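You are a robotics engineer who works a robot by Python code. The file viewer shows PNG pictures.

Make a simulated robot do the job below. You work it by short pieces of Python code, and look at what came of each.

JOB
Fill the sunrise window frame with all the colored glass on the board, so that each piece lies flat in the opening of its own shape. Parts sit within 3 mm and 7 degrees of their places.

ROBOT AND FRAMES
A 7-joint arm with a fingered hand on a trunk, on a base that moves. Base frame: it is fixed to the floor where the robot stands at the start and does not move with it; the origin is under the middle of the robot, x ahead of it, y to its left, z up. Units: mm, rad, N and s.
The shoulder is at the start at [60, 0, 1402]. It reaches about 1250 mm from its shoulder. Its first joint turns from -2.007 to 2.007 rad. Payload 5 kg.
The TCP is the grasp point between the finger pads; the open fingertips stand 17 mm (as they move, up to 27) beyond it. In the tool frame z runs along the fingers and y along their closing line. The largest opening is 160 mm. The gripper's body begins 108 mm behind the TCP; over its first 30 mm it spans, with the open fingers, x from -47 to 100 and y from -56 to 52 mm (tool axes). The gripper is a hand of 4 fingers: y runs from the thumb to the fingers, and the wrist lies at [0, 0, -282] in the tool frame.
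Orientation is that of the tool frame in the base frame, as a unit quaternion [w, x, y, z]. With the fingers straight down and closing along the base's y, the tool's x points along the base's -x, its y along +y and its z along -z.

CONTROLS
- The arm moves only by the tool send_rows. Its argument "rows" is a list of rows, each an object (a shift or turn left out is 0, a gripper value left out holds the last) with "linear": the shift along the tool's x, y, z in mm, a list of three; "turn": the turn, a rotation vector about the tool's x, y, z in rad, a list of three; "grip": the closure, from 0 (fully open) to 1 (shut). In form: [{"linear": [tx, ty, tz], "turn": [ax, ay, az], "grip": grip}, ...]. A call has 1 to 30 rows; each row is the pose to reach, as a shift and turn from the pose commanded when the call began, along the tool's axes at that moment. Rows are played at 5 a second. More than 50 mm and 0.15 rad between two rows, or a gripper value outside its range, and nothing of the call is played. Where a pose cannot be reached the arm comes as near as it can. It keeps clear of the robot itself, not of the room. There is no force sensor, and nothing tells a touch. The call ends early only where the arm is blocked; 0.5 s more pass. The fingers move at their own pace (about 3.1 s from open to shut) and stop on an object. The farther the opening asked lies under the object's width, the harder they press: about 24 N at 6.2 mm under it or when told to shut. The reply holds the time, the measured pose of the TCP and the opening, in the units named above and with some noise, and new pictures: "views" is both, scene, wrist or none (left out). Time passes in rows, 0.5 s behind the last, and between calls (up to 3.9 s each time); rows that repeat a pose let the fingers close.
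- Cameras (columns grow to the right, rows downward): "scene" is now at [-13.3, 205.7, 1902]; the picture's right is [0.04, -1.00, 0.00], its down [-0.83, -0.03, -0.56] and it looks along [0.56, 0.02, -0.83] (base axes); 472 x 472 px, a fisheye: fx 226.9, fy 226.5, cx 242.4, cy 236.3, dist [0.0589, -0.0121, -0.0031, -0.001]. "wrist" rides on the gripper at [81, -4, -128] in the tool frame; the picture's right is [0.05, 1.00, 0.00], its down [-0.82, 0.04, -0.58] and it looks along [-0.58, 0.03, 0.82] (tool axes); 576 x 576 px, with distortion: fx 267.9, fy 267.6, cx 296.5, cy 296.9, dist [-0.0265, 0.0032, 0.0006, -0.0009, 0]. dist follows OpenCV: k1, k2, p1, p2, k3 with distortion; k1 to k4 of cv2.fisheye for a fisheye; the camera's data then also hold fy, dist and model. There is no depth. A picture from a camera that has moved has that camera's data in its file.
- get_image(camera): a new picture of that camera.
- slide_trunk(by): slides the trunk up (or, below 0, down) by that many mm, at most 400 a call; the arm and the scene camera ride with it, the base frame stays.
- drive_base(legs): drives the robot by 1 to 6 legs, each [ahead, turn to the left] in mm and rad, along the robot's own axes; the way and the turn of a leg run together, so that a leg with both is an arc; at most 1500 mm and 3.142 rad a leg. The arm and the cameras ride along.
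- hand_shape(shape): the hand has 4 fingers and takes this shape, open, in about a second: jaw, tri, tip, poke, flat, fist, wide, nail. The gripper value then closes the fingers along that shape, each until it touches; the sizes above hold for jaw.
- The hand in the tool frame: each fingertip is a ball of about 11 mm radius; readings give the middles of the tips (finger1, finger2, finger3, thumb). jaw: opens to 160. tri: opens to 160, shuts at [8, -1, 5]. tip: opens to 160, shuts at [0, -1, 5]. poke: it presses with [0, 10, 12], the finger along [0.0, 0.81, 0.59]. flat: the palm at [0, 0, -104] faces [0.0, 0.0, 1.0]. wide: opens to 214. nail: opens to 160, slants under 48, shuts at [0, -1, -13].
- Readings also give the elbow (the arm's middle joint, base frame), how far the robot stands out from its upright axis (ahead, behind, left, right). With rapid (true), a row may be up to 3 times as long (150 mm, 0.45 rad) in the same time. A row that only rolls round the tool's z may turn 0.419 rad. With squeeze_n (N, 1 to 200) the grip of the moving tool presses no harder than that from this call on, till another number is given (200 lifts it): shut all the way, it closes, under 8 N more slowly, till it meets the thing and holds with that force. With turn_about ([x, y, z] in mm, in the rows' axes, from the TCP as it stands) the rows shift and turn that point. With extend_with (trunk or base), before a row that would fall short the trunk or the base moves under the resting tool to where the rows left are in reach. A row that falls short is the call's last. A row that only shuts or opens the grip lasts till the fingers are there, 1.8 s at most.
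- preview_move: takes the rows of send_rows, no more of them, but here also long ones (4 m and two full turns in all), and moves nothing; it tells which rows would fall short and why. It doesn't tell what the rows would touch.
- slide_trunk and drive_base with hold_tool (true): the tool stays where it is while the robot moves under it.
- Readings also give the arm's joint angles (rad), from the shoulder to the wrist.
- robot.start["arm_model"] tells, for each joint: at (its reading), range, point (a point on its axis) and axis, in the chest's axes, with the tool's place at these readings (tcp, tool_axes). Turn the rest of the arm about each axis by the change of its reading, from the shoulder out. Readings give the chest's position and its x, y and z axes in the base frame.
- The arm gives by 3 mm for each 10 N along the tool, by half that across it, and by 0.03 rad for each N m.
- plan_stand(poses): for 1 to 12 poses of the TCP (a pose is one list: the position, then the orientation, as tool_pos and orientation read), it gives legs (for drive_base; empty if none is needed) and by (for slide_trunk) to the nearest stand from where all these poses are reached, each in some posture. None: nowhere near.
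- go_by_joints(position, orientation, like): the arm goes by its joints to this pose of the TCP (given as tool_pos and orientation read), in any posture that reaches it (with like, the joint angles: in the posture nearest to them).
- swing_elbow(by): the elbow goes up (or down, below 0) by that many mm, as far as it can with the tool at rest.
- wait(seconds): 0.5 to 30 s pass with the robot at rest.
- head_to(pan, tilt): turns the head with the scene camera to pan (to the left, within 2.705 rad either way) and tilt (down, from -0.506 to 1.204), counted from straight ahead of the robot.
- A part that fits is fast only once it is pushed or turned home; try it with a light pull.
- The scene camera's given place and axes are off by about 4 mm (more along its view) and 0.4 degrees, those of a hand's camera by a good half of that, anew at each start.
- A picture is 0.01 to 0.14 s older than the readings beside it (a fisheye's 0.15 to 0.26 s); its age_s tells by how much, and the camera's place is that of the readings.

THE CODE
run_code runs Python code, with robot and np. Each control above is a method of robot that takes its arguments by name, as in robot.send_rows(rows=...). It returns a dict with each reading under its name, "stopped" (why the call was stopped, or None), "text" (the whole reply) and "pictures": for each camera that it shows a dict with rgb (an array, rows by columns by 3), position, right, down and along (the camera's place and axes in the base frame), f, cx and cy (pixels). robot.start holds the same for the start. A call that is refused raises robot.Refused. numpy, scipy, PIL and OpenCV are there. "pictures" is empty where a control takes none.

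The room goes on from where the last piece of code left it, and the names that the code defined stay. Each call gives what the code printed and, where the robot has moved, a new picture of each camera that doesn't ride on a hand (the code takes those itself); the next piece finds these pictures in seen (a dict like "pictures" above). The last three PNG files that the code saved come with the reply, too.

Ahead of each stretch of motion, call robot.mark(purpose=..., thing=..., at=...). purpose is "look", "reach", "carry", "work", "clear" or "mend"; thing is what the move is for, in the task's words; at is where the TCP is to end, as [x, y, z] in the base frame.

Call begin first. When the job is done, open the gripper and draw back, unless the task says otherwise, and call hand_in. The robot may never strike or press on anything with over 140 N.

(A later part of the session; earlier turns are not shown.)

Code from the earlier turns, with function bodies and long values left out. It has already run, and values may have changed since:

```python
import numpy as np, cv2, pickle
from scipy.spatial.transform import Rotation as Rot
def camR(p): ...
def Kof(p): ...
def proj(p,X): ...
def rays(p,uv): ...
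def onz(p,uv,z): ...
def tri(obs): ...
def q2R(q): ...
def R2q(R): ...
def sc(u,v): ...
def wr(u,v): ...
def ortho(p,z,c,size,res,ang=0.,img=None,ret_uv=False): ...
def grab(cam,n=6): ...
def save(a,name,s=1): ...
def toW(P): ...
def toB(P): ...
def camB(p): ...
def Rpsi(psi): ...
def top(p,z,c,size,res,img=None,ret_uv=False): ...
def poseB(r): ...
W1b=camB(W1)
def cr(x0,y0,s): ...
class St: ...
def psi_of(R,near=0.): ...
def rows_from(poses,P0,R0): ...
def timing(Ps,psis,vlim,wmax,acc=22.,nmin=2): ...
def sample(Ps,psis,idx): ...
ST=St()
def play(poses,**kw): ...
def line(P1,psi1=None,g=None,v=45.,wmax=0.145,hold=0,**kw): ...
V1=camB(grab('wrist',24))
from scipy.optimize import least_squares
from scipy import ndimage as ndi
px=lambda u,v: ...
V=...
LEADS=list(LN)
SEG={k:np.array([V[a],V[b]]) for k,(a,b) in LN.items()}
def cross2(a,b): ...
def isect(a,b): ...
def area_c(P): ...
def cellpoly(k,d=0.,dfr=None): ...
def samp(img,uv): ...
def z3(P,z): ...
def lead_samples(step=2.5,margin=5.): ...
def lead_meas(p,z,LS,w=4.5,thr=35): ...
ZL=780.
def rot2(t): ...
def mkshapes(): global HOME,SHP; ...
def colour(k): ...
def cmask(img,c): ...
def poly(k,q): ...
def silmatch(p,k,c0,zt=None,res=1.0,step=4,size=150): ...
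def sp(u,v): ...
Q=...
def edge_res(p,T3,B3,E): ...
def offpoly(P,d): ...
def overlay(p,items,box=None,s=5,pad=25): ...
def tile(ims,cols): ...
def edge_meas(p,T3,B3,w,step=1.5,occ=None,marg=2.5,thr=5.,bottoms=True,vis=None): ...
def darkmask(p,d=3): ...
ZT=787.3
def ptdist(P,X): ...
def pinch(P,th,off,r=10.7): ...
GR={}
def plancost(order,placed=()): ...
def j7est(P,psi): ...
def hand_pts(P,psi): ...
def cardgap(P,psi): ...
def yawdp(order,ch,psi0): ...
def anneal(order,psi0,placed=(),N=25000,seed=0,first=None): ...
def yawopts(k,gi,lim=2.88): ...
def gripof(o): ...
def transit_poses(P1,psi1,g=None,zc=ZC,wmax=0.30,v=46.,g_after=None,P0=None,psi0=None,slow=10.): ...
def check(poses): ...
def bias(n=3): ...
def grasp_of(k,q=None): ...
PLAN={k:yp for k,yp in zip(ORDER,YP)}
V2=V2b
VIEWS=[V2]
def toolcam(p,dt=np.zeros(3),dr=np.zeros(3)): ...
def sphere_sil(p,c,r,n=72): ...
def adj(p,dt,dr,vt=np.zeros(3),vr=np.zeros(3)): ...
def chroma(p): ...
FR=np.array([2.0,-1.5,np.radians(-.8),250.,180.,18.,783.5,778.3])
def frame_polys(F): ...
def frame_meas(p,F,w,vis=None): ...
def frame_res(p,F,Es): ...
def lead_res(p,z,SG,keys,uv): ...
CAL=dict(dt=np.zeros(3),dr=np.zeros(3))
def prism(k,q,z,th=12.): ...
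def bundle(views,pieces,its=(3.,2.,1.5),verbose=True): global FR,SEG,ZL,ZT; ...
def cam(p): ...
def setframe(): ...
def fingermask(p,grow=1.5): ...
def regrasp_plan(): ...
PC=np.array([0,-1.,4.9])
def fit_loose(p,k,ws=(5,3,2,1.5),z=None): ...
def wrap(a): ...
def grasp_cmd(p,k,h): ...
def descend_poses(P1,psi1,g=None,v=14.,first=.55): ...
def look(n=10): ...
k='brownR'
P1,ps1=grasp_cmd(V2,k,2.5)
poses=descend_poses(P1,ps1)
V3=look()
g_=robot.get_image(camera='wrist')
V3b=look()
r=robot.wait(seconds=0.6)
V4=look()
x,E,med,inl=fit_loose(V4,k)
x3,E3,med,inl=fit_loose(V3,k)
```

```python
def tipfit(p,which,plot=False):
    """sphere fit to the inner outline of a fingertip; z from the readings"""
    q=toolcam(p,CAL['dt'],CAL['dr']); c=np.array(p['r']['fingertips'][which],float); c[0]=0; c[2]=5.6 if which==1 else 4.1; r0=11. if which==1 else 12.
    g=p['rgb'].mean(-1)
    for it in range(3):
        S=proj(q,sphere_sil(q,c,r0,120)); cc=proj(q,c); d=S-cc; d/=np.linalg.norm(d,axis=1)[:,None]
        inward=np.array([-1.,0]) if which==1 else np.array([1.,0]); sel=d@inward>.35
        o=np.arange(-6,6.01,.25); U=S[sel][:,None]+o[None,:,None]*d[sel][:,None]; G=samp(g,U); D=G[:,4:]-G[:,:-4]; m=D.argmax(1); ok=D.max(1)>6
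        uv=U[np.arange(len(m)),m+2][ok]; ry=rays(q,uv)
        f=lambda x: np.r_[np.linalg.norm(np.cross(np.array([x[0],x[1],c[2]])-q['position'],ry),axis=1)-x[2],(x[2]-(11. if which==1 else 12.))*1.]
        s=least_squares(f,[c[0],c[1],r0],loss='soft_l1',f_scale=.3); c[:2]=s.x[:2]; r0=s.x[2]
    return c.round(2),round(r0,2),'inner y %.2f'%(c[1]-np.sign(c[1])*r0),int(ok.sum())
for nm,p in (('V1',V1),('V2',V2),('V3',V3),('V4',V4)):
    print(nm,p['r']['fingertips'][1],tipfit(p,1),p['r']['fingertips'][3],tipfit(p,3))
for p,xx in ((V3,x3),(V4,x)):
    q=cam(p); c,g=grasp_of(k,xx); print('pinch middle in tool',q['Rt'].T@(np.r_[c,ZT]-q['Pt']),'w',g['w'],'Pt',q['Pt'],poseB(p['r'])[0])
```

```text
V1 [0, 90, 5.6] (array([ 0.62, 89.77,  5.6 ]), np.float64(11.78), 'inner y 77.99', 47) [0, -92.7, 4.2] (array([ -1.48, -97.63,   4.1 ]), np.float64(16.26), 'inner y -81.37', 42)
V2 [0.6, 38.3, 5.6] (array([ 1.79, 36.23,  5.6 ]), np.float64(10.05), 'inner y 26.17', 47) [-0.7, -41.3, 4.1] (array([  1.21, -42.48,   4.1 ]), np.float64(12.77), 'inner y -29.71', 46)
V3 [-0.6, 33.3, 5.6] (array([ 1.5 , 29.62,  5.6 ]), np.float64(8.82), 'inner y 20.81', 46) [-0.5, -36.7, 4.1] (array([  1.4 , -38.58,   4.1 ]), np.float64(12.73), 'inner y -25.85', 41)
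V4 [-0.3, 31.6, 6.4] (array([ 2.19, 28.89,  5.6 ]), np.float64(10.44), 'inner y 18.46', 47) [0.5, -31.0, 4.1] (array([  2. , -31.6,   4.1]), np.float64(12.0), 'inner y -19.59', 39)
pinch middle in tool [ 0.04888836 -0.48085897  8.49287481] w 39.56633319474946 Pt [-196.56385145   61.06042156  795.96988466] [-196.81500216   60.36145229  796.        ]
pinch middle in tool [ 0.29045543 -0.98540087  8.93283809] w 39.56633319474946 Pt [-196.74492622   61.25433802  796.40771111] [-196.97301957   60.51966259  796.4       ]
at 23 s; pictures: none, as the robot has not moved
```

```python
PC=np.array([0.7,-1.8,4.9]); ZFL=779.5
def pose6(x,z): 
    T=np.eye(4); T[:3,:3]=Rot.from_rotvec([0,0,x[2]]).as_matrix(); T[:3,3]=[x[0],x[1],z]; return T
def Ttool(q):
    T=np.eye(4); T[:3,:3]=q['Rt']; T[:3,3]=q['Pt']; return T
def prism6(k,T,th=12.3):
    return z3(SHP[k],0.)@T[:3,:3].T+T[:3,3], z3(SHP[k],-th)@T[:3,:3].T+T[:3,3]
HELD=np.linalg.inv(Ttool(cam(V4)))@pose6(x,ZT)      # piece (top face) in the tool frame
def hover_cmd(k,held,psi_nom,zbot):
    Rz=Rpsi(0.)@held[:3,:3]; a=np.arctan2(Rz[1,0]-Rz[0,1],Rz[0,0]+Rz[1,1]); psi=psi_nom+wrap(-a-psi_nom)
    return np.r_[HOME[k],zbot+12.]-Rpsi(psi)@held[:3,3],psi
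def transit(P1,psi1,g=None,**kw):
    kw.setdefault('wmax',.145); return transit_poses(P1,psi1,g,**kw)
P1,ps1=hover_cmd(k,HELD,PLAN[k][1],795.); print(P1,np.degrees(ps1))
poses=transit(P1-bias(),ps1,None,slow=8.); print(len(poses),check(poses)['text'][:60])
robot.mark(purpose='carry',thing='brown glass piece for the lower right corner',at=toW(P1-[0,0,13]).tolist())
r=play(poses); print(r['fingertips'])
V5=look(12); save(V5['rgb'],'a.png',2)
```

```text
[ 99.41996915 -70.46315385 815.93619145] -87.98666147554341
26 every row is in reach
fingertips at the last pose, as now be
t 28.3 n 26 P [100.5 -70.3 816.3] psi -88.0 err [1.3 0.6 0. ] [-6.  2.  5.] open 33.4 j7 -0.415 stop None
[[29.9, 94.4, 4.5], [-0.6, 29.2, 5.8], [-29.9, 97.5, 3.9], [-0.1, -27.9, 5.3]]
at 28 s; pictures: scene, a.png
```

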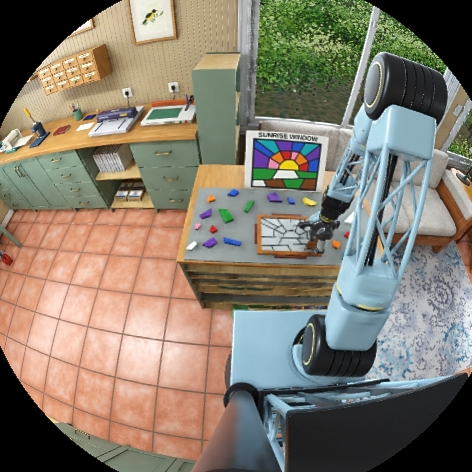

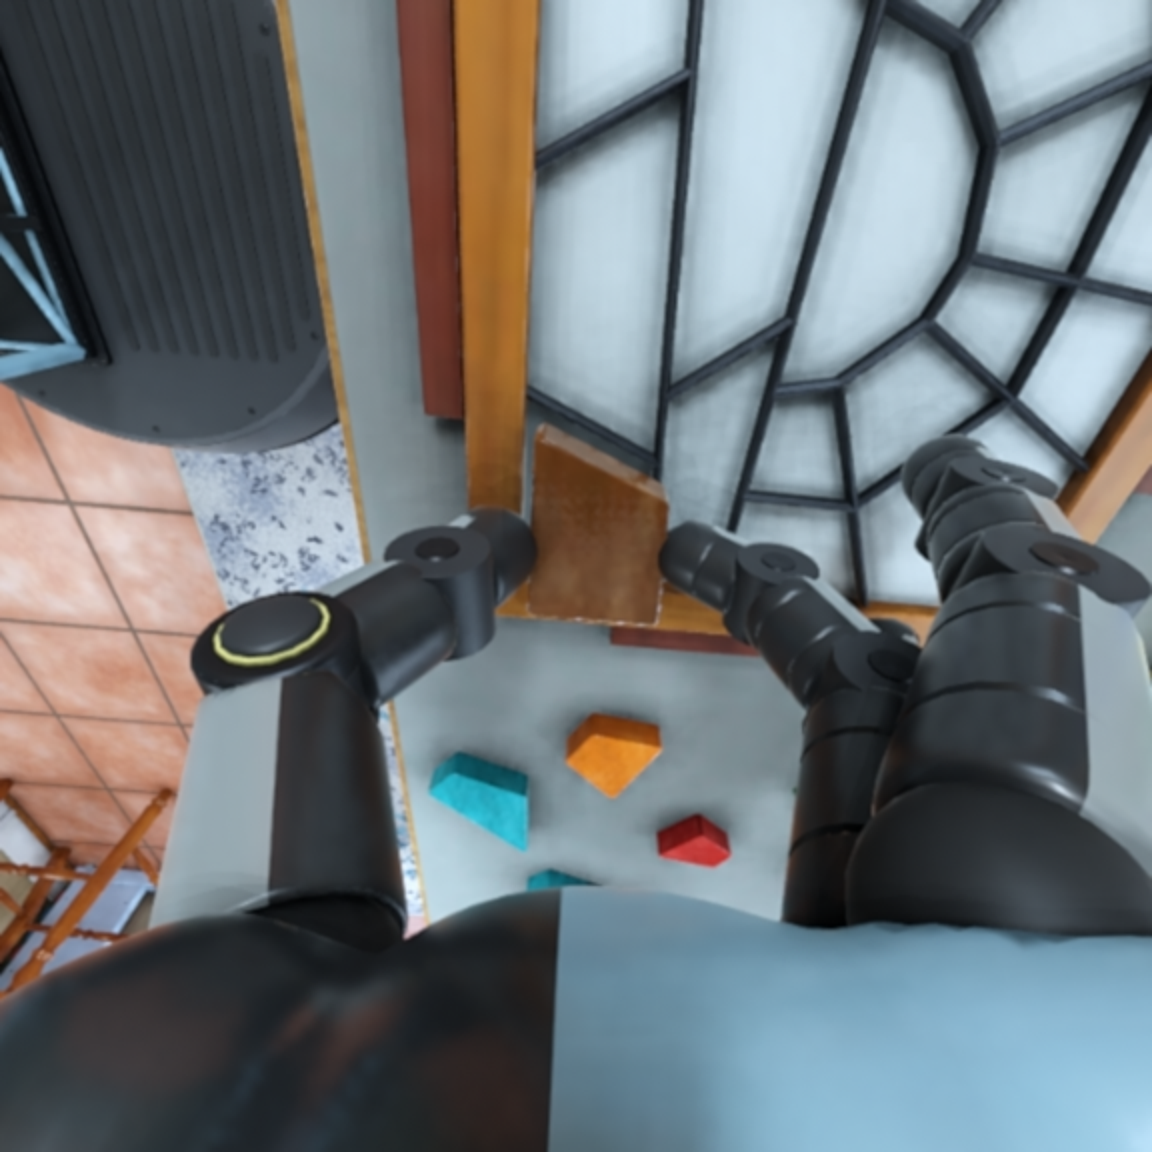

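```python
V5b=look(8)
print(np.abs(V5b['rgb']-V5['rgb']).mean(),V5b['position']-V5['position'])
def fit_held(p,k,held,ws=(8,5,3,2,1.5),sig=(5,5,4,.15,.15,.15),bottoms=True):
    q=toolcam(p,CAL['dt'],CAL['dr']); x=np.zeros(6); sig=np.array(sig)
    def T_(x):
        T=held.copy(); T[:3,:3]=Rot.from_rotvec(x[3:]).as_matrix()@held[:3,:3]; T[:3,3]+=x[:3]; return T
    for w in ws:
        E=edge_meas(q,*prism6(k,T_(x)),w,occ=p['occ'],step=1.2,bottoms=bottoms)
        def f(y):
            R=edge_res(q,*prism6(k,T_(y)),E)*E[:,7]; R=np.sign(R)*np.sqrt(2*.3**2*(np.sqrt(1+(R/.3)**2)-1))/1.0
            return np.r_[R,y/sig]
        s=least_squares(f,x,x_scale=[1,1,1,.03,.03,.03]); x=s.x
    rs=edge_res(q,*prism6(k,T_(x)),E); sd=np.sqrt(np.diag(np.linalg.pinv(s.jac.T@s.jac)))
    return T_(x),x,sd,E,float(np.median(np.abs(rs))),float((np.abs(rs)<.6).mean())
H5,dx,sd,E,med,inl=fit_held(V5,k,HELD); print(dx[:3].round(2),np.degrees(dx[3:]).round(2),sd[:3].round(2),np.degrees(sd[3:]).round(2),med,inl,H5[:3,3],HELD[:3,3])
q=toolcam(V5,CAL['dt'],CAL['dr'])
a=overlay(q,[(*prism6(k,H5),E)],box=[220,190,380,330],s=6); b=overlay(q,[(*prism6(k,HELD),None)],box=[220,190,380,330],s=6)
save(tile([a,b],2),'a.png')
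print(tipfit(V5,1),tipfit(V5,3))
```

```text
0.2871771 [-1.42108547e-14  0.00000000e+00  2.27373675e-13]
[ 3.02 -0.32 -4.28] [-5.77 -1.43 -1.73] [0.46 0.16 1.13] [1.95 1.21 0.78] 0.1911222441069308 0.8290598290598291 [ 2.80812251 -2.1643608   4.65152272] [-0.20934188 -1.84557836  8.93619145]
(array([ 0.9 , 30.25,  5.6 ]), np.float64(11.51), 'inner y 18.74', 47) (array([  1.54, -28.29,   4.1 ]), np.float64(11.82), 'inner y -16.47', 44)
at 28 s; pictures: a.png
```

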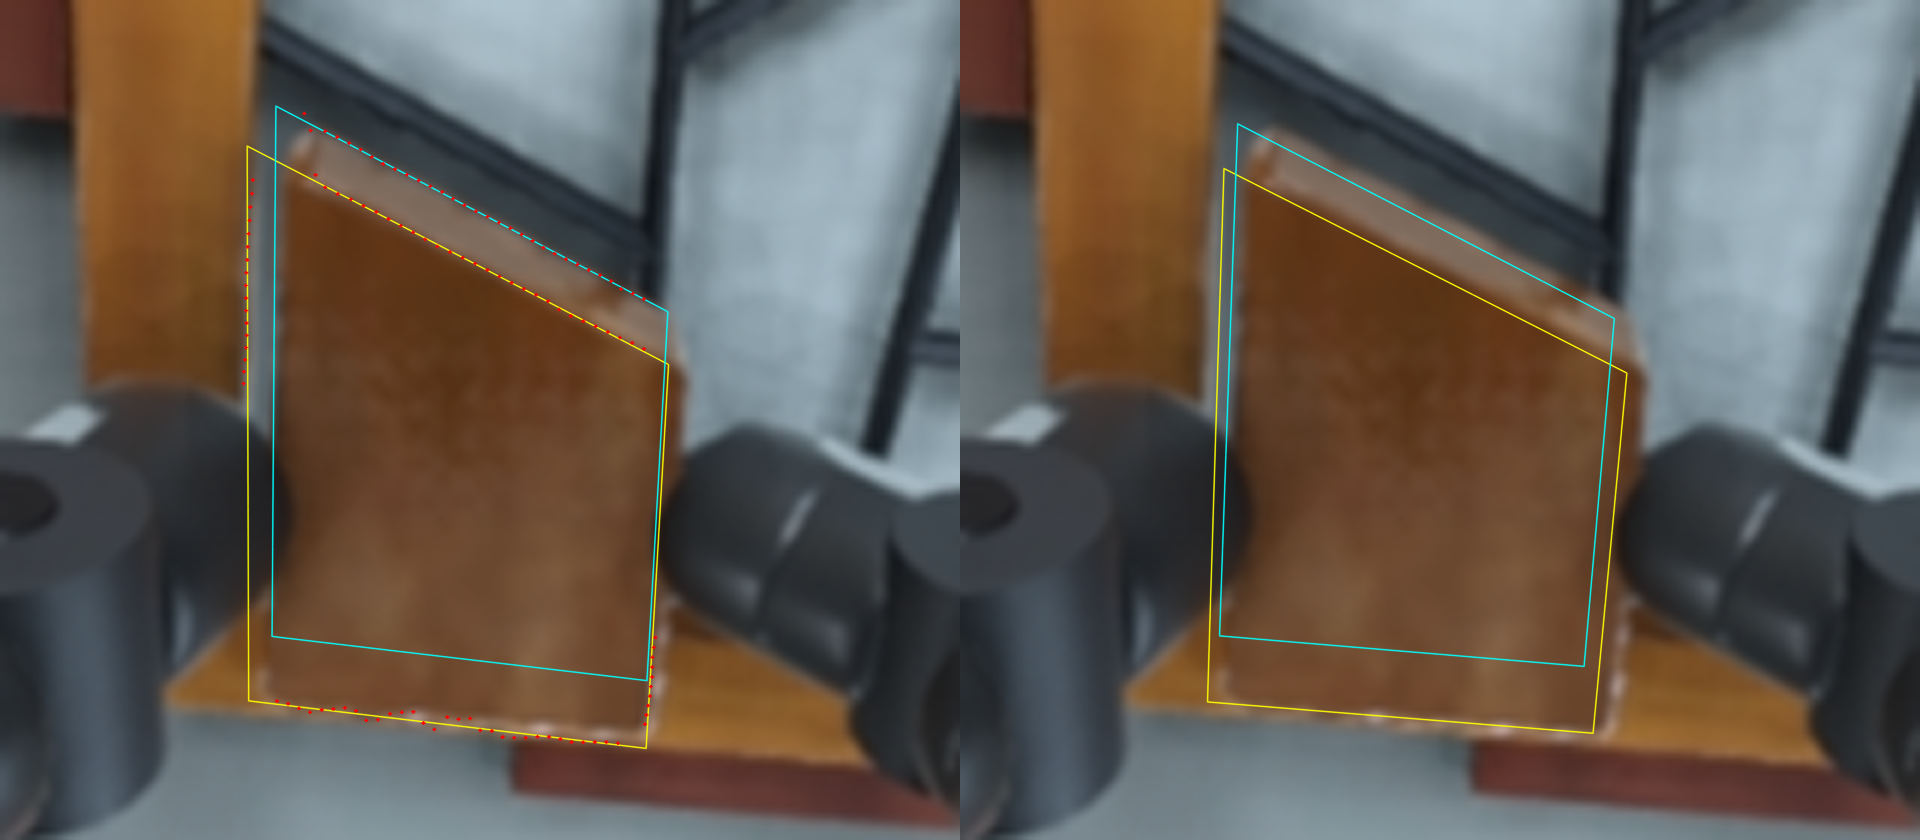

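```python
H0=HELD.copy(); H0[1,3]+=1.9
H5,dx,sd,E,med,inl=fit_held(V5,k,H0,ws=(2.5,2,1.5),sig=(5,5,5,.15,.15,.15)); print(dx[:3].round(2),np.degrees(dx[3:]).round(2),sd[:3].round(2),np.degrees(sd[3:]).round(2),med,inl,H5[:3,3],HELD[:3,3])
H4,dx,sd,E4,med,inl=fit_held(V4,k,HELD,ws=(2.5,2,1.5),sig=(5,5,5,.15,.15,.15)); print(dx[:3].round(2),np.degrees(dx[3:]).round(2),sd[:3].round(2),np.degrees(sd[3:]).round(2),med,inl)
a=overlay(toolcam(V5,CAL['dt'],CAL['dr']),[(*prism6(k,H5),E)],box=[240,200,360,325],s=8)
b=overlay(toolcam(V4,CAL['dt'],CAL['dr']),[(*prism6(k,H4),E4)],box=[240,200,360,325],s=8)
save(tile([a,b],2),'a.png')
save(tile([V5['rgb'][200:325,240:360],V4['rgb'][200:325,240:360]*1.3],2),'b.png',8)
```

```text
[ 1.2  -0.23 -2.05] [1.8  1.77 1.14] [0.47 0.13 1.04] [1.16 0.9  0.43] 0.15009472937301202 0.9830508474576272 [ 0.98851483 -0.17629443  6.88349239] [-0.20934188 -1.84557836  8.93619145]
[ 1.2  -0.19 -2.54] [2.35 2.57 1.46] [0.49 0.14 0.98] [1.11 0.85 0.48] 0.2666943488002006 0.9083969465648855
at 28 s; pictures: a.png, b.png
```

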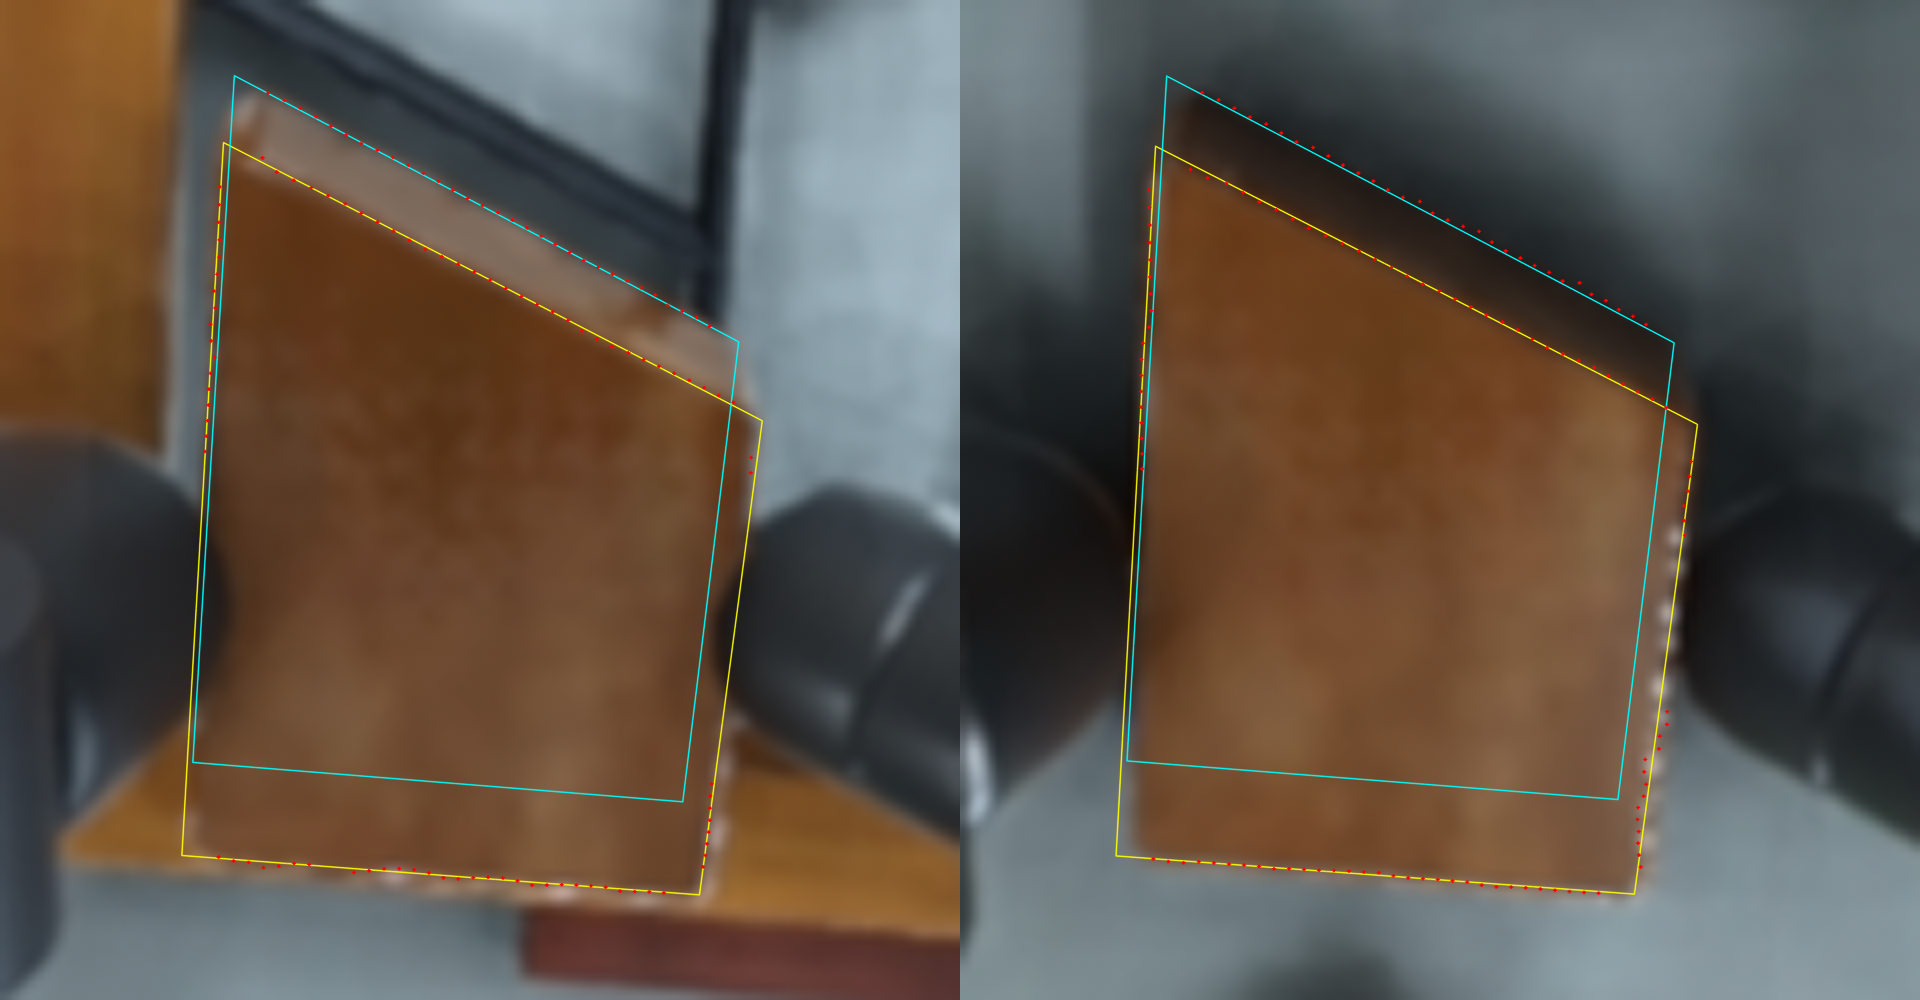

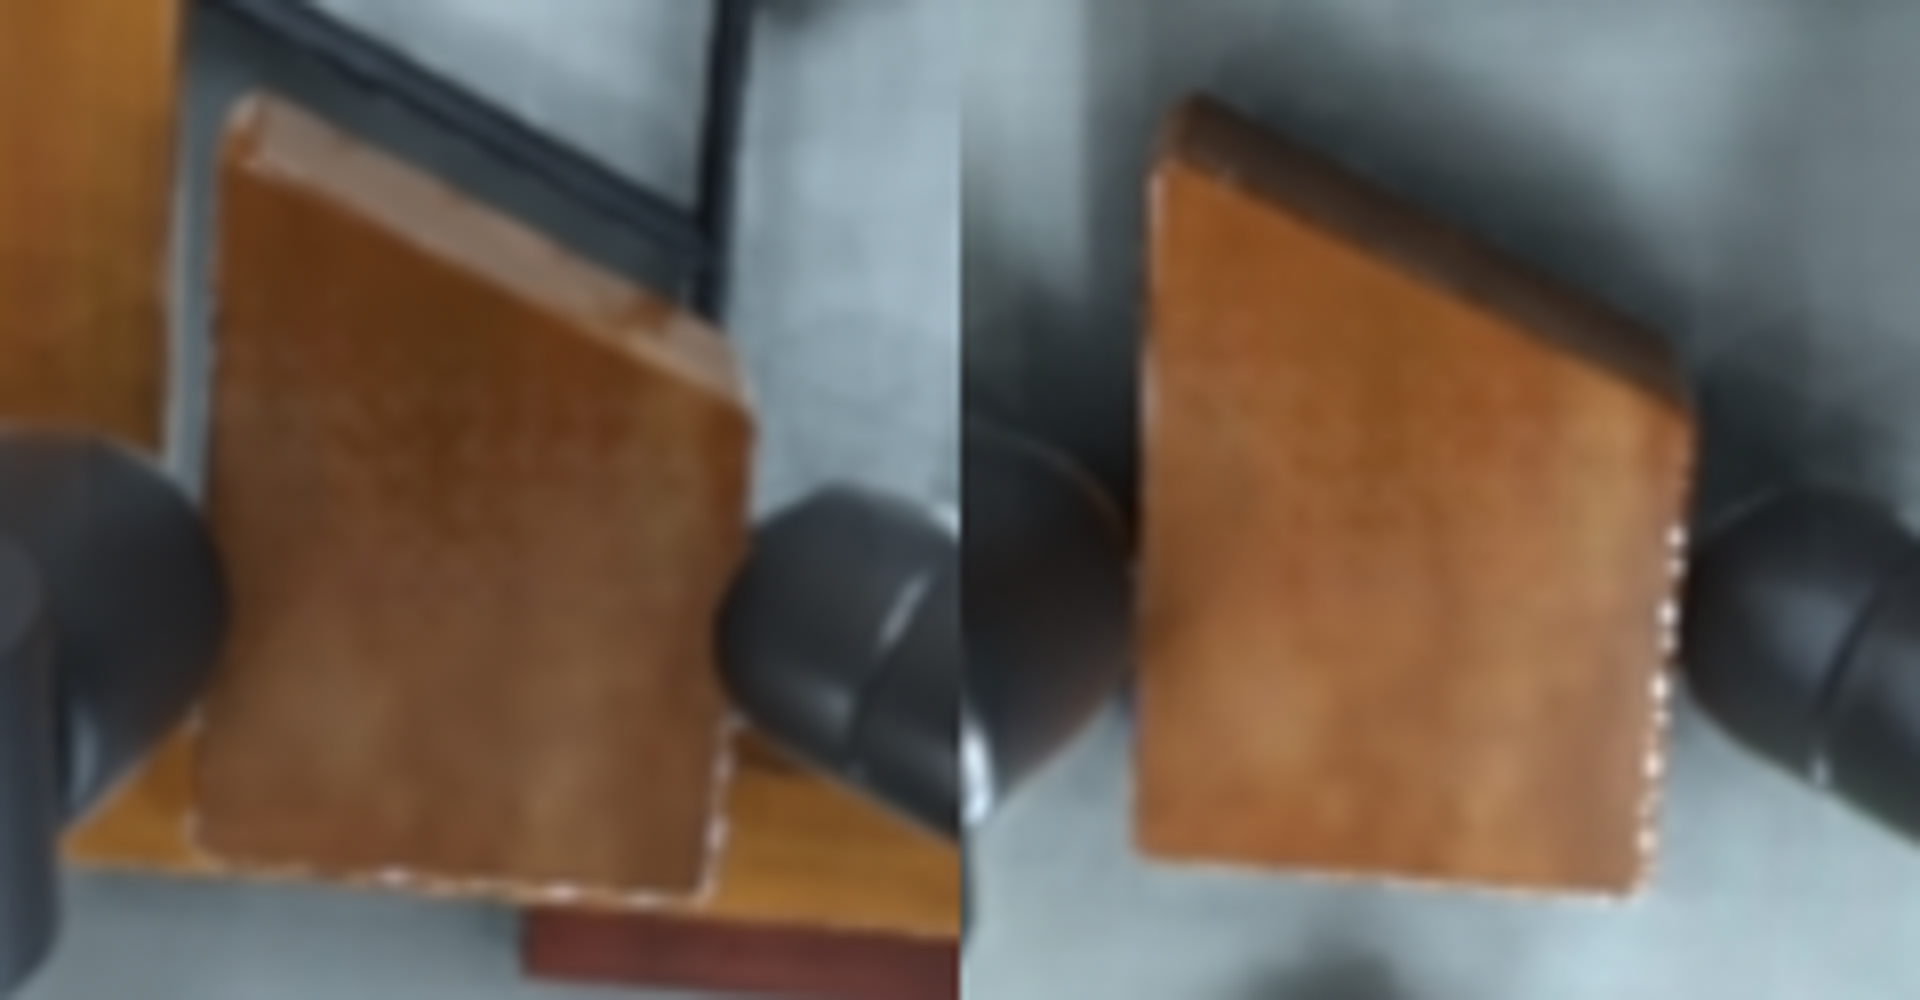

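```python
def onx(p,uv,x):
    q=toolcam(p,CAL['dt'],CAL['dr']); d=rays(q,uv)[0]; return q['position']+d*(x-q['position'][0])/d[0]
for p,pts in ((V5,[(218,274),(388,281),(135,314),(446,331)]),(V2,[(196,275),(401.5,283.5),(111,319),(459,335)])):
    print(p['r']['fingertips'][3][1],p['r']['fingertips'][1][1],[onx(p,np.array(u,float),x).round(0).tolist() for u,x in zip(pts,(15,13,18,14))])
def fingermask(p,grow=.6):
    tips=np.array(p['r']['fingertips']); q=toolcam(p,CAL['dt'],CAL['dr']); m=np.zeros((576,576),np.uint8)
    def caps(pts):
        for (a,ra),(b,rb) in zip(pts[:-1],pts[1:]):
            S=np.r_[proj(q,sphere_sil(q,np.array(a,float),ra+grow,24)),proj(q,sphere_sil(q,np.array(b,float),rb+grow,24))]
            cv2.fillConvexPoly(m,cv2.convexHull(np.round(S).astype(np.int32)),1)
    f,t=tips[1],tips[3]; yf,yt=f[1],t[1]
    jf=yf+.21*(100-yf); jt=yt-.17*(100+yt)
    caps([((1,yf,f[2]),11),((1,jf,-16),11),((1,yf+.33*(100-yf),-45),13),((0,45,-100),17)]); caps([((7,jf,-16),12),((-7,jf,-16),12)])
    caps([((1,yt,t[2]),12),((1,jt,-18),12),((1,yt-.36*(100+yt),-52),16),((0,-50,-100),20)]); caps([((9,jt,-18),13),((-9,jt,-18),13)]); caps([((12,yt-.36*(100+yt),-52),18),((-5,yt-.36*(100+yt),-52),17)])
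    for i in (0,2): caps([(tips[i],13),((tips[i][0],tips[i][1]-3-.3*max(0,tips[i][1]-95),tips[i][2]-28),17),((tips[i][0],75,-70),18),((tips[i][0],45,-105),20)])
    m[435:]=1
    return m>0
ims=[]
for p in (V2,V5):
    p['occ']=fingermask(p); im=p['rgb'].copy(); im[p['occ']&~ndi.binary_erosion(p['occ'])]=(255,255,0); ims.append(im[180:460])
for p in (V3,V4): p['occ']=fingermask(p)
save(tile(ims,1),'a.png',2.5)
```

```text
-27.9 29.2 [[15.0, -38.0, -18.0], [13.0, 45.0, -14.0], [18.0, -60.0, -53.0], [14.0, 58.0, -51.0]]
-41.3 38.3 [[15.0, -48.0, -20.0], [13.0, 52.0, -16.0], [18.0, -67.0, -56.0], [14.0, 62.0, -53.0]]
at 28 s; pictures: a.png
```

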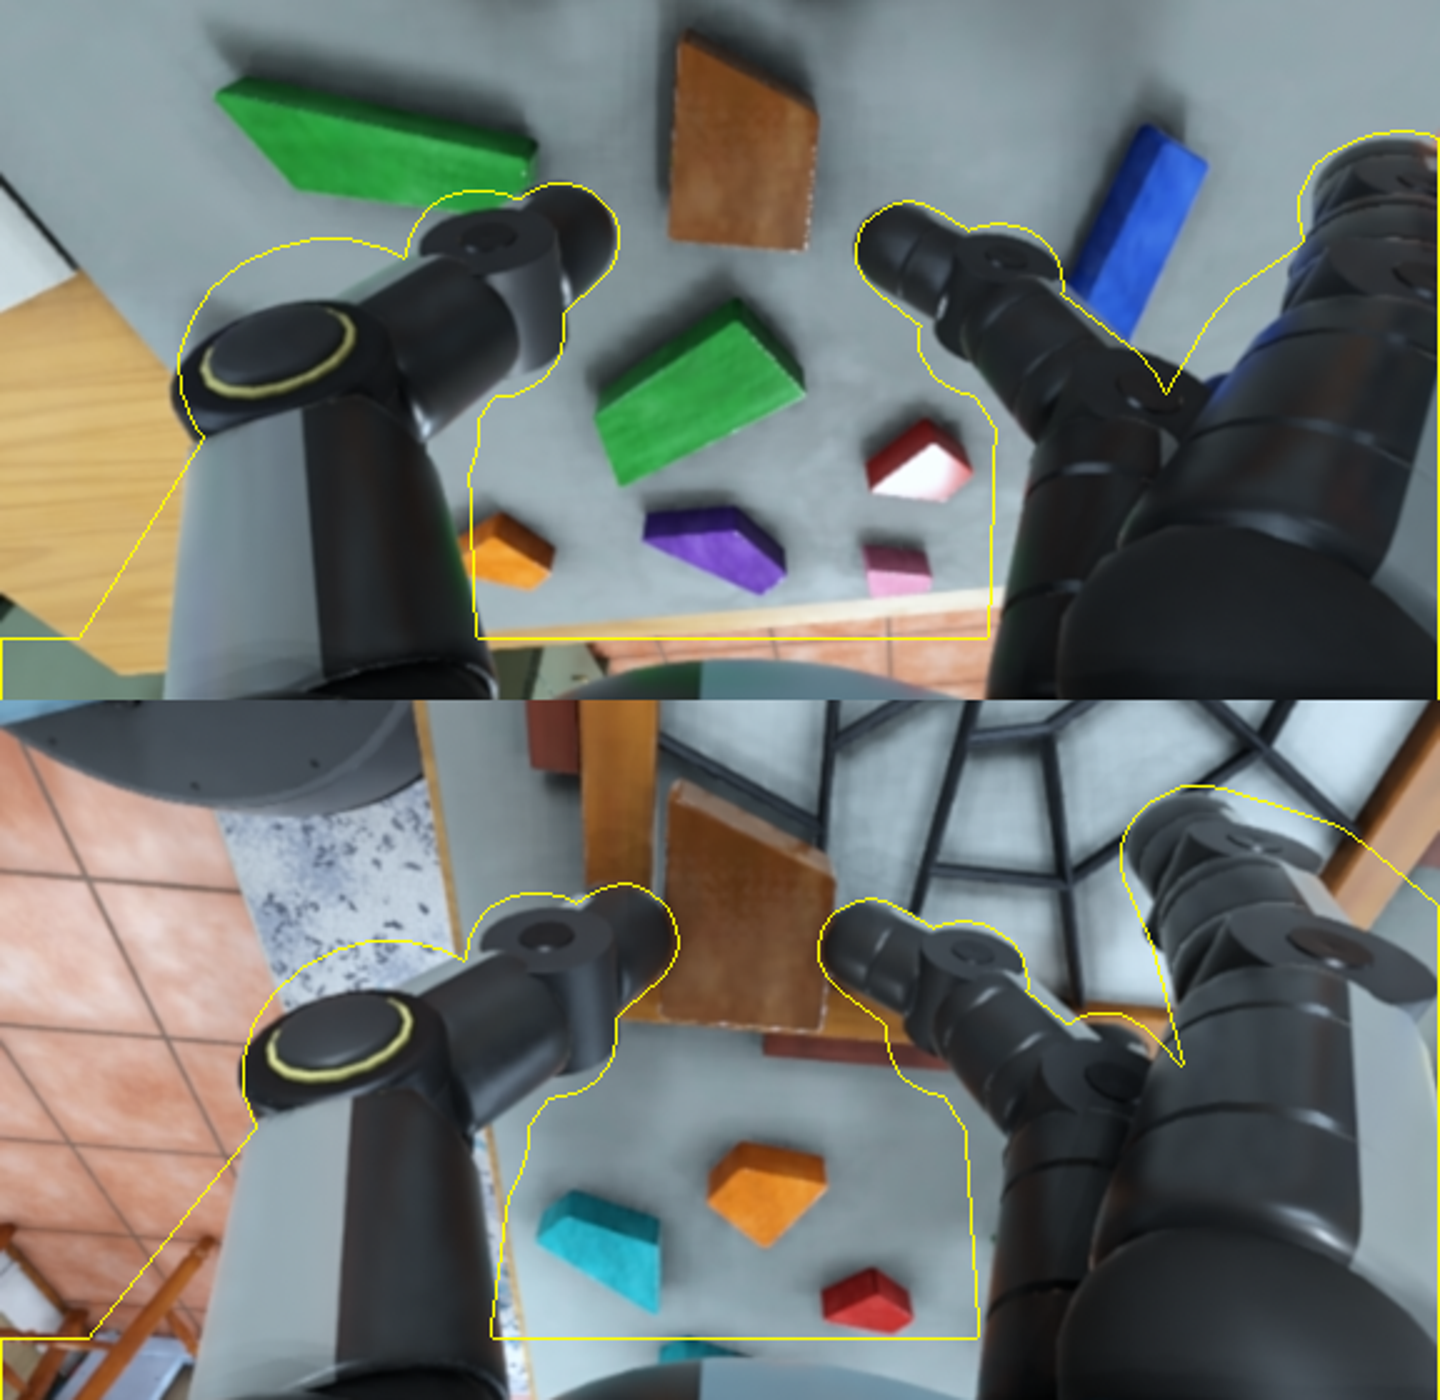

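```python
PLACED={}
def hullmask(q,T,B,m,grow=0):
    S=proj(q,np.r_[T,B])
    if np.abs(S).max()>5000: return
    D=np.concatenate([np.linspace(X[i],X[(i+1)%len(X)],4) for X in (T,B) for i in range(len(X))])
    if ((D-q['position'])@q['along']).min()<20: return
    cv2.fillConvexPoly(m,cv2.convexHull(np.round(proj(q,D)).astype(np.int32)),1)
def make_vis(p,heldk=None,held=None,placed=None):
    placed=dict(PLACED if placed is None else placed)
    def vf(q,lead):
        m=np.zeros((576,576),np.uint8)
        if heldk: hullmask(toolcam(p,CAL['dt'],CAL['dr']),*prism6(heldk,held),m)
        if heldk: m=cv2.dilate(m,np.ones((7,7),np.uint8))
        for j,x in placed.items(): hullmask(q,*prism(j,x,ZFL+12),m)
        m=cv2.dilate(m|p['occ'].astype(np.uint8),np.ones((13,13) if lead else (5,5),np.uint8))
        def vis(X):
            uv=np.clip(np.round(proj(q,X)).astype(int),0,575); return (m[uv[:,1],uv[:,0]]==0)&((X-q['position'])@q['along']>30)
        return vis
    p['visf']=vf
make_vis(V5,k,H5)
for p in (V2,V3): make_vis(p)
Qb=Q['brownR'].copy()
obs=bundle([W1b,V1,V2,V3,V5],[['orange4','tealR','tealL','whiteM','red5','greenB'],['orange4','purpleL','blueT','yellow','brownR','greenR'],['brownR','greenR','greenL'],['brownR','greenL'],['orange4','tealR']],its=(3,2,1.5))
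setframe(); mkshapes()
q=cam(V5); LS=lead_samples(2.); idx,uv,off,wid=lead_meas(q,ZL,LS,5.5); X=onz(q,uv,ZL); ok=V5['visf'](q,True)(X)
t=np.array([SEG[LS[i][0]][1]-SEG[LS[i][0]][0] for i in idx]); t/=np.linalg.norm(t,axis=1)[:,None]; d=X-q['position']; tn=np.abs(cross2(t,d[:,:2]))/-d[:,2]
print('lead h,w',np.polyfit(tn[ok],wid[ok],1))
items=[(*pp,E) for pp,E in zip(frame_polys(FR),obs[4][2])]+[(z3(cellpoly(j,1.5,0),ZFL),None,None) for j in ('greenB','whiteM','greenR','yellow','red5','orange4','pink3')]
save(overlay(q,items,box=[180,0,576,330],s=4),'a.png')
```

```text
dt [0.96 1.15 0.52] [0.31 0.31 1.67] dr [ 0.4 -3.5 -0.7] [1.  1.2 1.6]
ZL 781.18 ZT 787.94 [1.69 1.69] FR [ 2.13000e+00 -3.30800e+00 -1.30000e-02  2.47808e+02  1.77933e+02
  1.69180e+01  7.86118e+02  7.85446e+02]
0 [-0.14 -0.13 -0.05] [-1.   0.5 -0.8] [(190, 0.09), (90, 0.08), (397, 0.08)]
1 [ 0.6  -0.59 -0.11] [-1.  -1.3  0.3] [(450, 0.1), (312, 0.05), (452, 0.11)]
2 [0.02 0.18 0.09] [ 1.1  1.7 -0.8] [(51, 0.12), (88, 0.08), (304, 0.17)]
3 [-0.55 -0.01  0.05] [-0.1  1.2 -0.2] [(32, 0.15), (78, 0.1), (214, 0.16)]
4 [ 0.12  0.55 -0.  ] [1.1 0.8 1.4] [(198, 0.11), (46, 0.04), (158, 0.13)]
lead h,w [1.58137816 3.62359623]
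at 28 s; pictures: a.png
```

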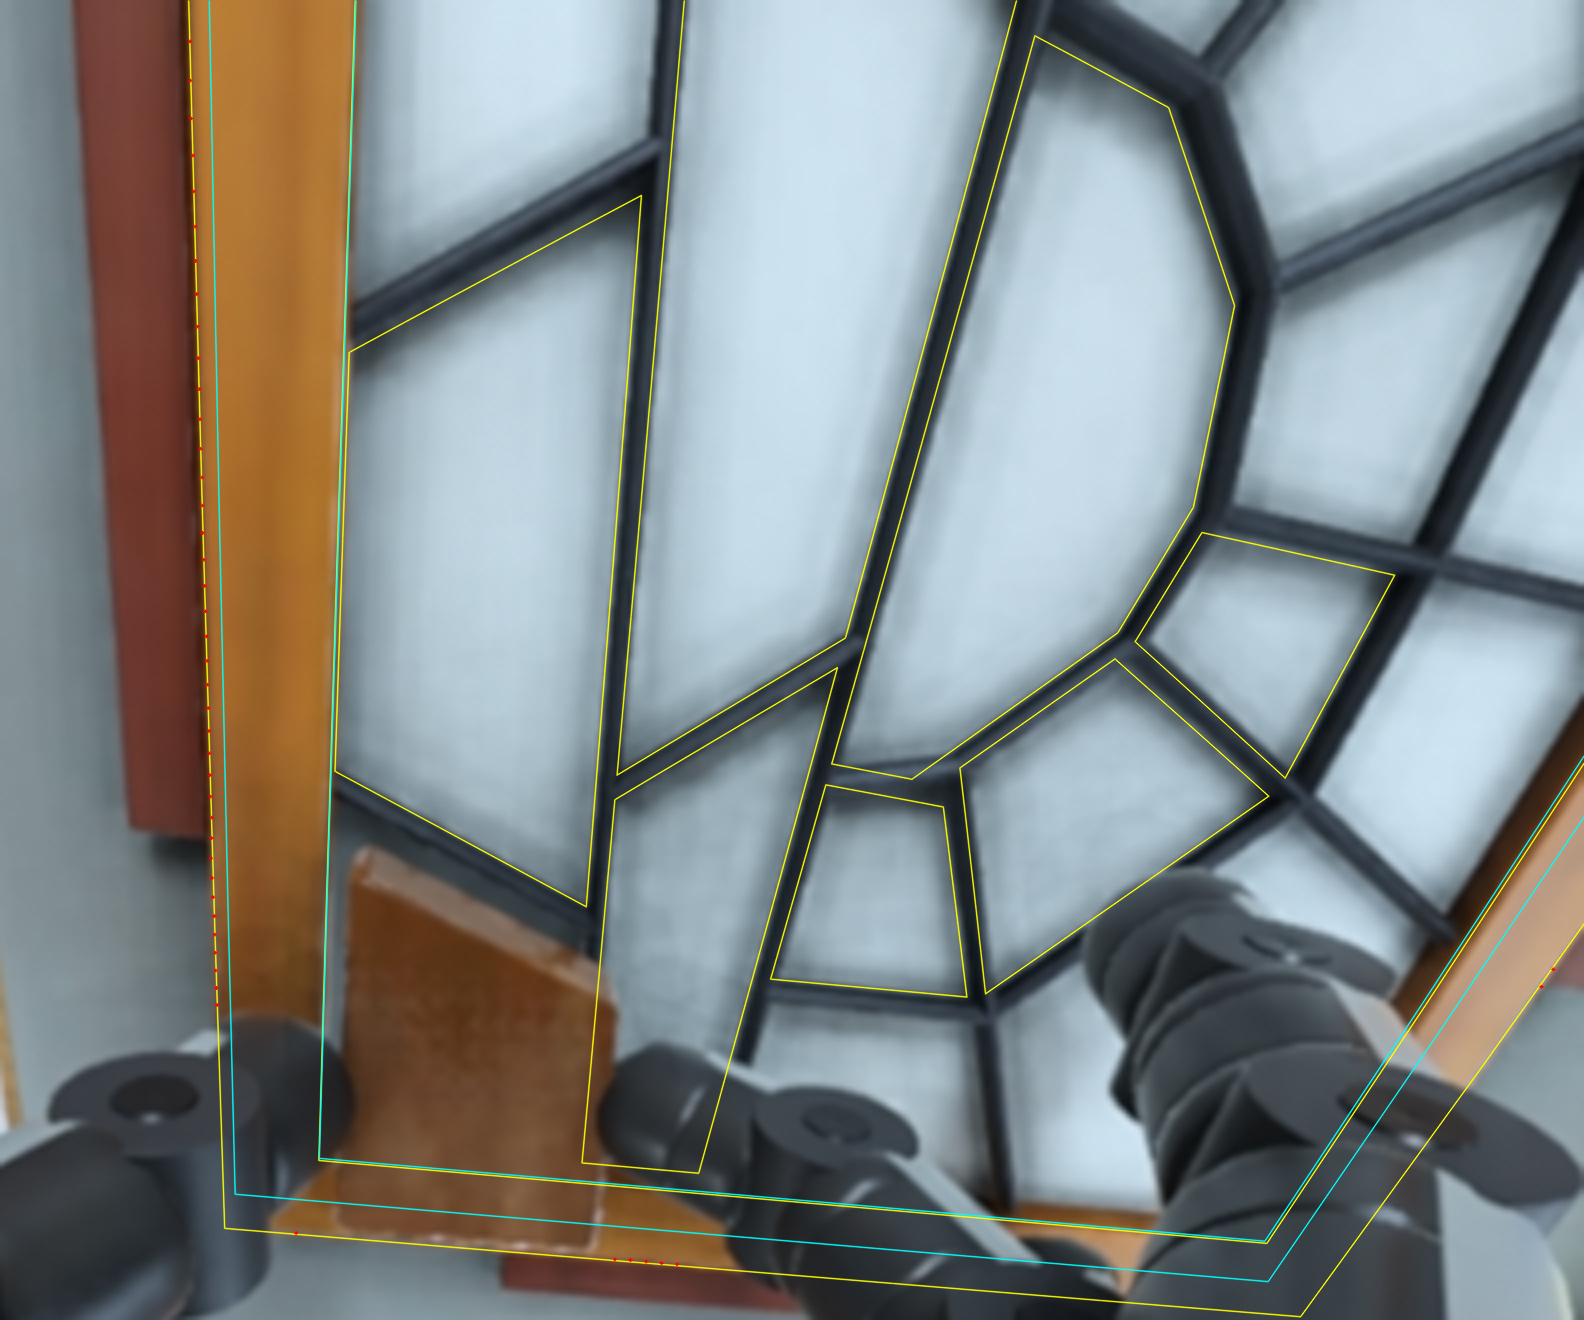

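```python
def lead_meas(p,z,LS,w=5.5,thr=35):
    A=np.array([SEG[k][0] for k,s in LS]); B=np.array([SEG[k][1] for k,s in LS]); s=np.array([x for k,x in LS])
    T=(B-A)/np.linalg.norm(B-A,axis=1)[:,None]; N=np.c_[-T[:,1],T[:,0]]; P=A+(B-A)*s[:,None]
    o=np.linspace(-w,w,int(w*20)+1); X=P[:,None,:]+o[None,:,None]*N[:,None,:]
    X3=np.concatenate([X,np.full(X.shape[:2]+(1,),z)],-1); uv=proj(p,X3)
    ins=(uv.min((1,2))>3)&(uv.max((1,2))<572)&((X3[:,0]-p['position'])@p['along']>30)
    uv=np.clip(uv,0,575)
    C=samp(p['rgb'],uv); g=C.mean(-1); sat=(C.max(-1)-C.min(-1))/np.maximum(C.max(-1),60)
    G=ndi.gaussian_filter1d(g,2.5,axis=1,order=1,mode='nearest')
    idx=[];off=[];wid=[]
    for i in np.where(ins)[0]:
        y=g[i]; a=G[i].argmin(); b=G[i].argmax()
        if sat[i].max()>0.36 or a<3 or b>len(o)-4 or not 2.<o[b]-o[a]<7.5: continue
        lo=y[a:b].min()
        if min(y[:a].max(),y[b:].max())-lo<thr or lo>95: continue
        def cen(m,sg):
            gg=G[i]*sg; h=gg[m]*.6; l=m; r_=m
            while l>0 and gg[l-1]>h: l-=1
            while r_<len(o)-1 and gg[r_+1]>h: r_+=1
            ww=gg[l:r_+1]-h; return (ww*o[l:r_+1]).sum()/ww.sum()
        xa,xb=cen(a,-1),cen(b,1); idx.append(i); off.append((xa+xb)/2); wid.append(xb-xa)
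    idx=np.array(idx,int); off=np.array(off); Qq=P[idx]+N[idx]*off[:,None]
    return idx,(proj(p,z3(Qq,z)) if len(idx) else np.zeros((0,2))),off,np.array(wid)
def frame_meas(p,F,w,vis=None):
    out=[]
    for n,(T,B) in enumerate(frame_polys(F)):
        E=edge_meas(chroma(p),T,T-[0,0,.01],w,step=3.,occ=p['occ'],marg=6,thr=8,vis=vis)
        C=p['position']; keep=np.zeros(len(E),bool)
        for i in range(4):
            a,b=T[i],T[(i+1)%4]; nr=np.cross(b-a,[0,0,1.]); nr/=np.linalg.norm(nr)
            if (C-a)@nr<4: keep|=E[:,0]==i
        E=E[keep]
        if len(E): E=E[(np.array([T[int(e[0])]+(T[(int(e[0])+1)%4]-T[int(e[0])])*e[2] for e in E])-C)@p['along']>30]
        out.append(E)
    return out
def ldist(L,X): t=L[1]-L[0]; return cross2(t/np.linalg.norm(t),X-L[0])
def joints_res(SG):
    return np.array([ldist(SG['ray%d'%i],isect(SG[n+str(i-1)],SG[n+str(i)])) for n in ('sun','ring') for i in range(1,6)])
def bundle(views,pieces,its=(3.,2.,1.5),verbose=True):
    global ZL,ZT,FR,SEG,ZFL
    pk=sorted(set(sum(pieces,[]))); nv=len(views)
    for p in views: p.setdefault('vc',np.zeros(6))
    for w in its:
        LS=lead_samples(2.,4.); obs=[]
        for p,ks in zip(views,pieces):
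            q=cam(p); vis=p.get('visf')
            idx,uv,off,wid=lead_meas(q,ZL,LS,5.)
            if len(idx):
                ok=np.abs(off)<w
                if vis is not None: ok&=vis(q,True)(onz(q,uv,ZL))
                idx,uv=idx[ok],uv[ok]
            obs.append(([LS[i][0] for i in idx],uv,frame_meas(q,FR,w+1,vis and vis(q,False)),{k:edge_meas(q,*prism(k,Q[k],ZT),w+1,step=2.5,occ=p['occ'],bottoms=False) for k in ks}))
        def unpack(x):
            SG={}
            for i,k in enumerate(LEADS):
                a,b=SEG[k]; t=(b-a)/np.linalg.norm(b-a); n=np.array([-t[1],t[0]]); SG[k]=np.array([a+n*x[16+2*i],b+n*x[17+2*i]])
            o=16+2*len(LEADS)
            return x[:3],x[3:6],x[6],x[7],x[8:16],SG,x[o:o+6*nv].reshape(nv,6),dict(zip(pk,x[o+6*nv:].reshape(-1,3)))
        def f(x,parts=False):
            dt,dr,zl,zt,F,SG,vc,qq=unpack(x); R=[];Pr=[]
            for p,v,(lk,uv,Ef,Ep) in zip(views,vc,obs):
                q=adj(p,dt,dr,v[:3],v[3:])
                R+=[lead_res(q,zl,SG,lk,uv),frame_res(q,F,Ef)*.6,np.concatenate([np.zeros(0)]+[edge_res(q,*prism(k,qq[k],zt),E)*E[:,7]*.6 for k,E in Ep.items()])]
                Pr+=[v[:3]/.35,v[3:]/.0012]
            if parts: return R
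            R=np.concatenate(R); R=np.sign(R)*np.sqrt(2*.3**2*(np.sqrt(1+(R/.3)**2)-1))/.6
            return np.concatenate([R,dt/2.,dr/.004,x[16:16+2*len(LEADS)]/3,joints_res(SG)/.08,(F-FR)/[5,5,.1,5,5,2,3,3]]+Pr+[(qq[k]-Q[k])/[20,20,.5] for k in pk])
        x0=np.concatenate([CAL['dt'],CAL['dr'],[ZL,ZT],FR,np.zeros(2*len(LEADS))]+[p['vc'] for p in views]+[Q[k] for k in pk])
        s=least_squares(f,x0,x_scale='jac',max_nfev=10)
        dt,dr,ZL,ZT,FR,SG,vc,qq=unpack(s.x); FR=FR.copy(); ZFL=ZL-1.5; FR[7]=ZFL; CAL['dt'],CAL['dr']=dt.copy(),dr.copy(); SEG.update(SG)
        for p,v in zip(views,vc): p['vc']=v.copy()
        for k in pk: Q[k]=qq[k].copy()
        setframe(); mkshapes()
    sd=np.sqrt(np.diag(np.linalg.pinv(s.jac.T@s.jac)))
    if verbose:
        print('dt',dt.round(2),sd[:3].round(2),'dr',(dr*1e3).round(1),(sd[3:6]*1e3).round(1)); print('ZL %.2f ZT %.2f'%(ZL,ZT),sd[6:8].round(2),'FR',FR.round(3).tolist(),'joints',joints_res(SEG).round(2))
        R=f(s.x,True)
        for i,p in enumerate(views): print(i,p['vc'][:3].round(2),(p['vc'][3:]*1e3).round(1),[(len(r_),round(float(np.median(np.abs(r_))),2) if len(r_) else 0) for r_ in R[3*i:3*i+3]])
    return obs
SEG['sun5']=np.array([isect(SEG['sun4'],SEG['ray5']),V['s6']+[0.2,-1.6]]); FR[7]=ZL-1.5; mkshapes()
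BV=[W1b,V1,V2,V3,V5]; BP=[['orange4','tealR','tealL','whiteM','red5','greenB'],['orange4','purpleL','blueT','yellow','brownR','greenR'],['brownR','greenR','greenL'],['brownR','greenL'],['orange4','tealR']]
obs=bundle(BV,BP,its=(2.5,1.5,1.2))
print('rays at the horizon',[isect(SEG['ray%d'%i],SEG['H']).round(1).tolist() for i in range(1,6)])
c0=np.mean([isect(SEG['ray%d'%i],SEG['H']) for i in range(1,6)],0)
print('sun radii',np.linalg.norm(cellpoly('yellow')-c0,axis=1).round(1))
print('corner miss',ldist(SEG['dg1'],isect(SEG['left'],SEG['top'])),ldist(SEG['dg2'],isect(SEG['right'],SEG['top'])))
q=cam(V5); LS=lead_samples(2.); idx,uv,off,wid=lead_meas(q,ZL,LS,5.5); X=onz(q,uv,ZL); ok=V5['visf'](q,True)(X)
t=np.array([SEG[LS[i][0]][1]-SEG[LS[i][0]][0] for i in idx]); t/=np.linalg.norm(t,axis=1)[:,None]; d=X-q['position']; tn=np.abs(cross2(t,d[:,:2]))/-d[:,2]
print('lead h,w',np.polyfit(tn[ok],wid[ok],1))
items=[(*pp,E) for pp,E in zip(frame_polys(FR),obs[4][2])]+[(z3(cellpoly(j,1.5,0),ZL+1.5),None,None) for j in ('greenB','whiteM','greenR','yellow','red5','orange4','pink3')]
save(overlay(q,items,box=[180,0,576,330],s=4),'a.png')
```

```text
dt [ 0.47  1.22 -0.06] [0.31 0.31 1.67] dr [ 0.3 -1.8 -0.1] [1.  1.2 1.6]
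ZL 782.19 ZT 788.80 [1.69 1.69] FR [2.11, -3.353, -0.014, 247.273, 177.128, 17.371, 786.429, 780.686] joints [ 0. -0. -0.  0. -0.  0.  0.  0.  0.  0.]
0 [-0.22 -0.06 -0.04] [-0.8  1.  -0.8] [(240, 0.06), (92, 0.12), (396, 0.09)]
1 [ 0.61 -0.66  0.05] [-0.9 -1.5  0.4] [(632, 0.04), (312, 0.05), (337, 0.07)]
2 [-0.04  0.25 -0.02] [ 0.9  1.1 -0.7] [(67, 0.04), (143, 0.07), (217, 0.13)]
3 [-0.48 -0.04 -0.  ] [-0.1  1.  -0.3] [(47, 0.05), (77, 0.07), (158, 0.12)]
4 [0.14 0.52 0.  ] [0.6 0.3 1.5] [(254, 0.05), (46, 0.07), (115, 0.09)]
rays at the horizon [[14.1, -21.6], [13.7, -21.6], [13.8, -21.6], [13.8, -21.6], [13.8, -21.6]]
sun radii [41.  40.9 41.2 41.1 41.  41.  40.9]
corner miss 0.6207568240114227 0.12401985928001835
lead h,w [2.74154112 3.11136733]
at 28 s; pictures: a.png
```

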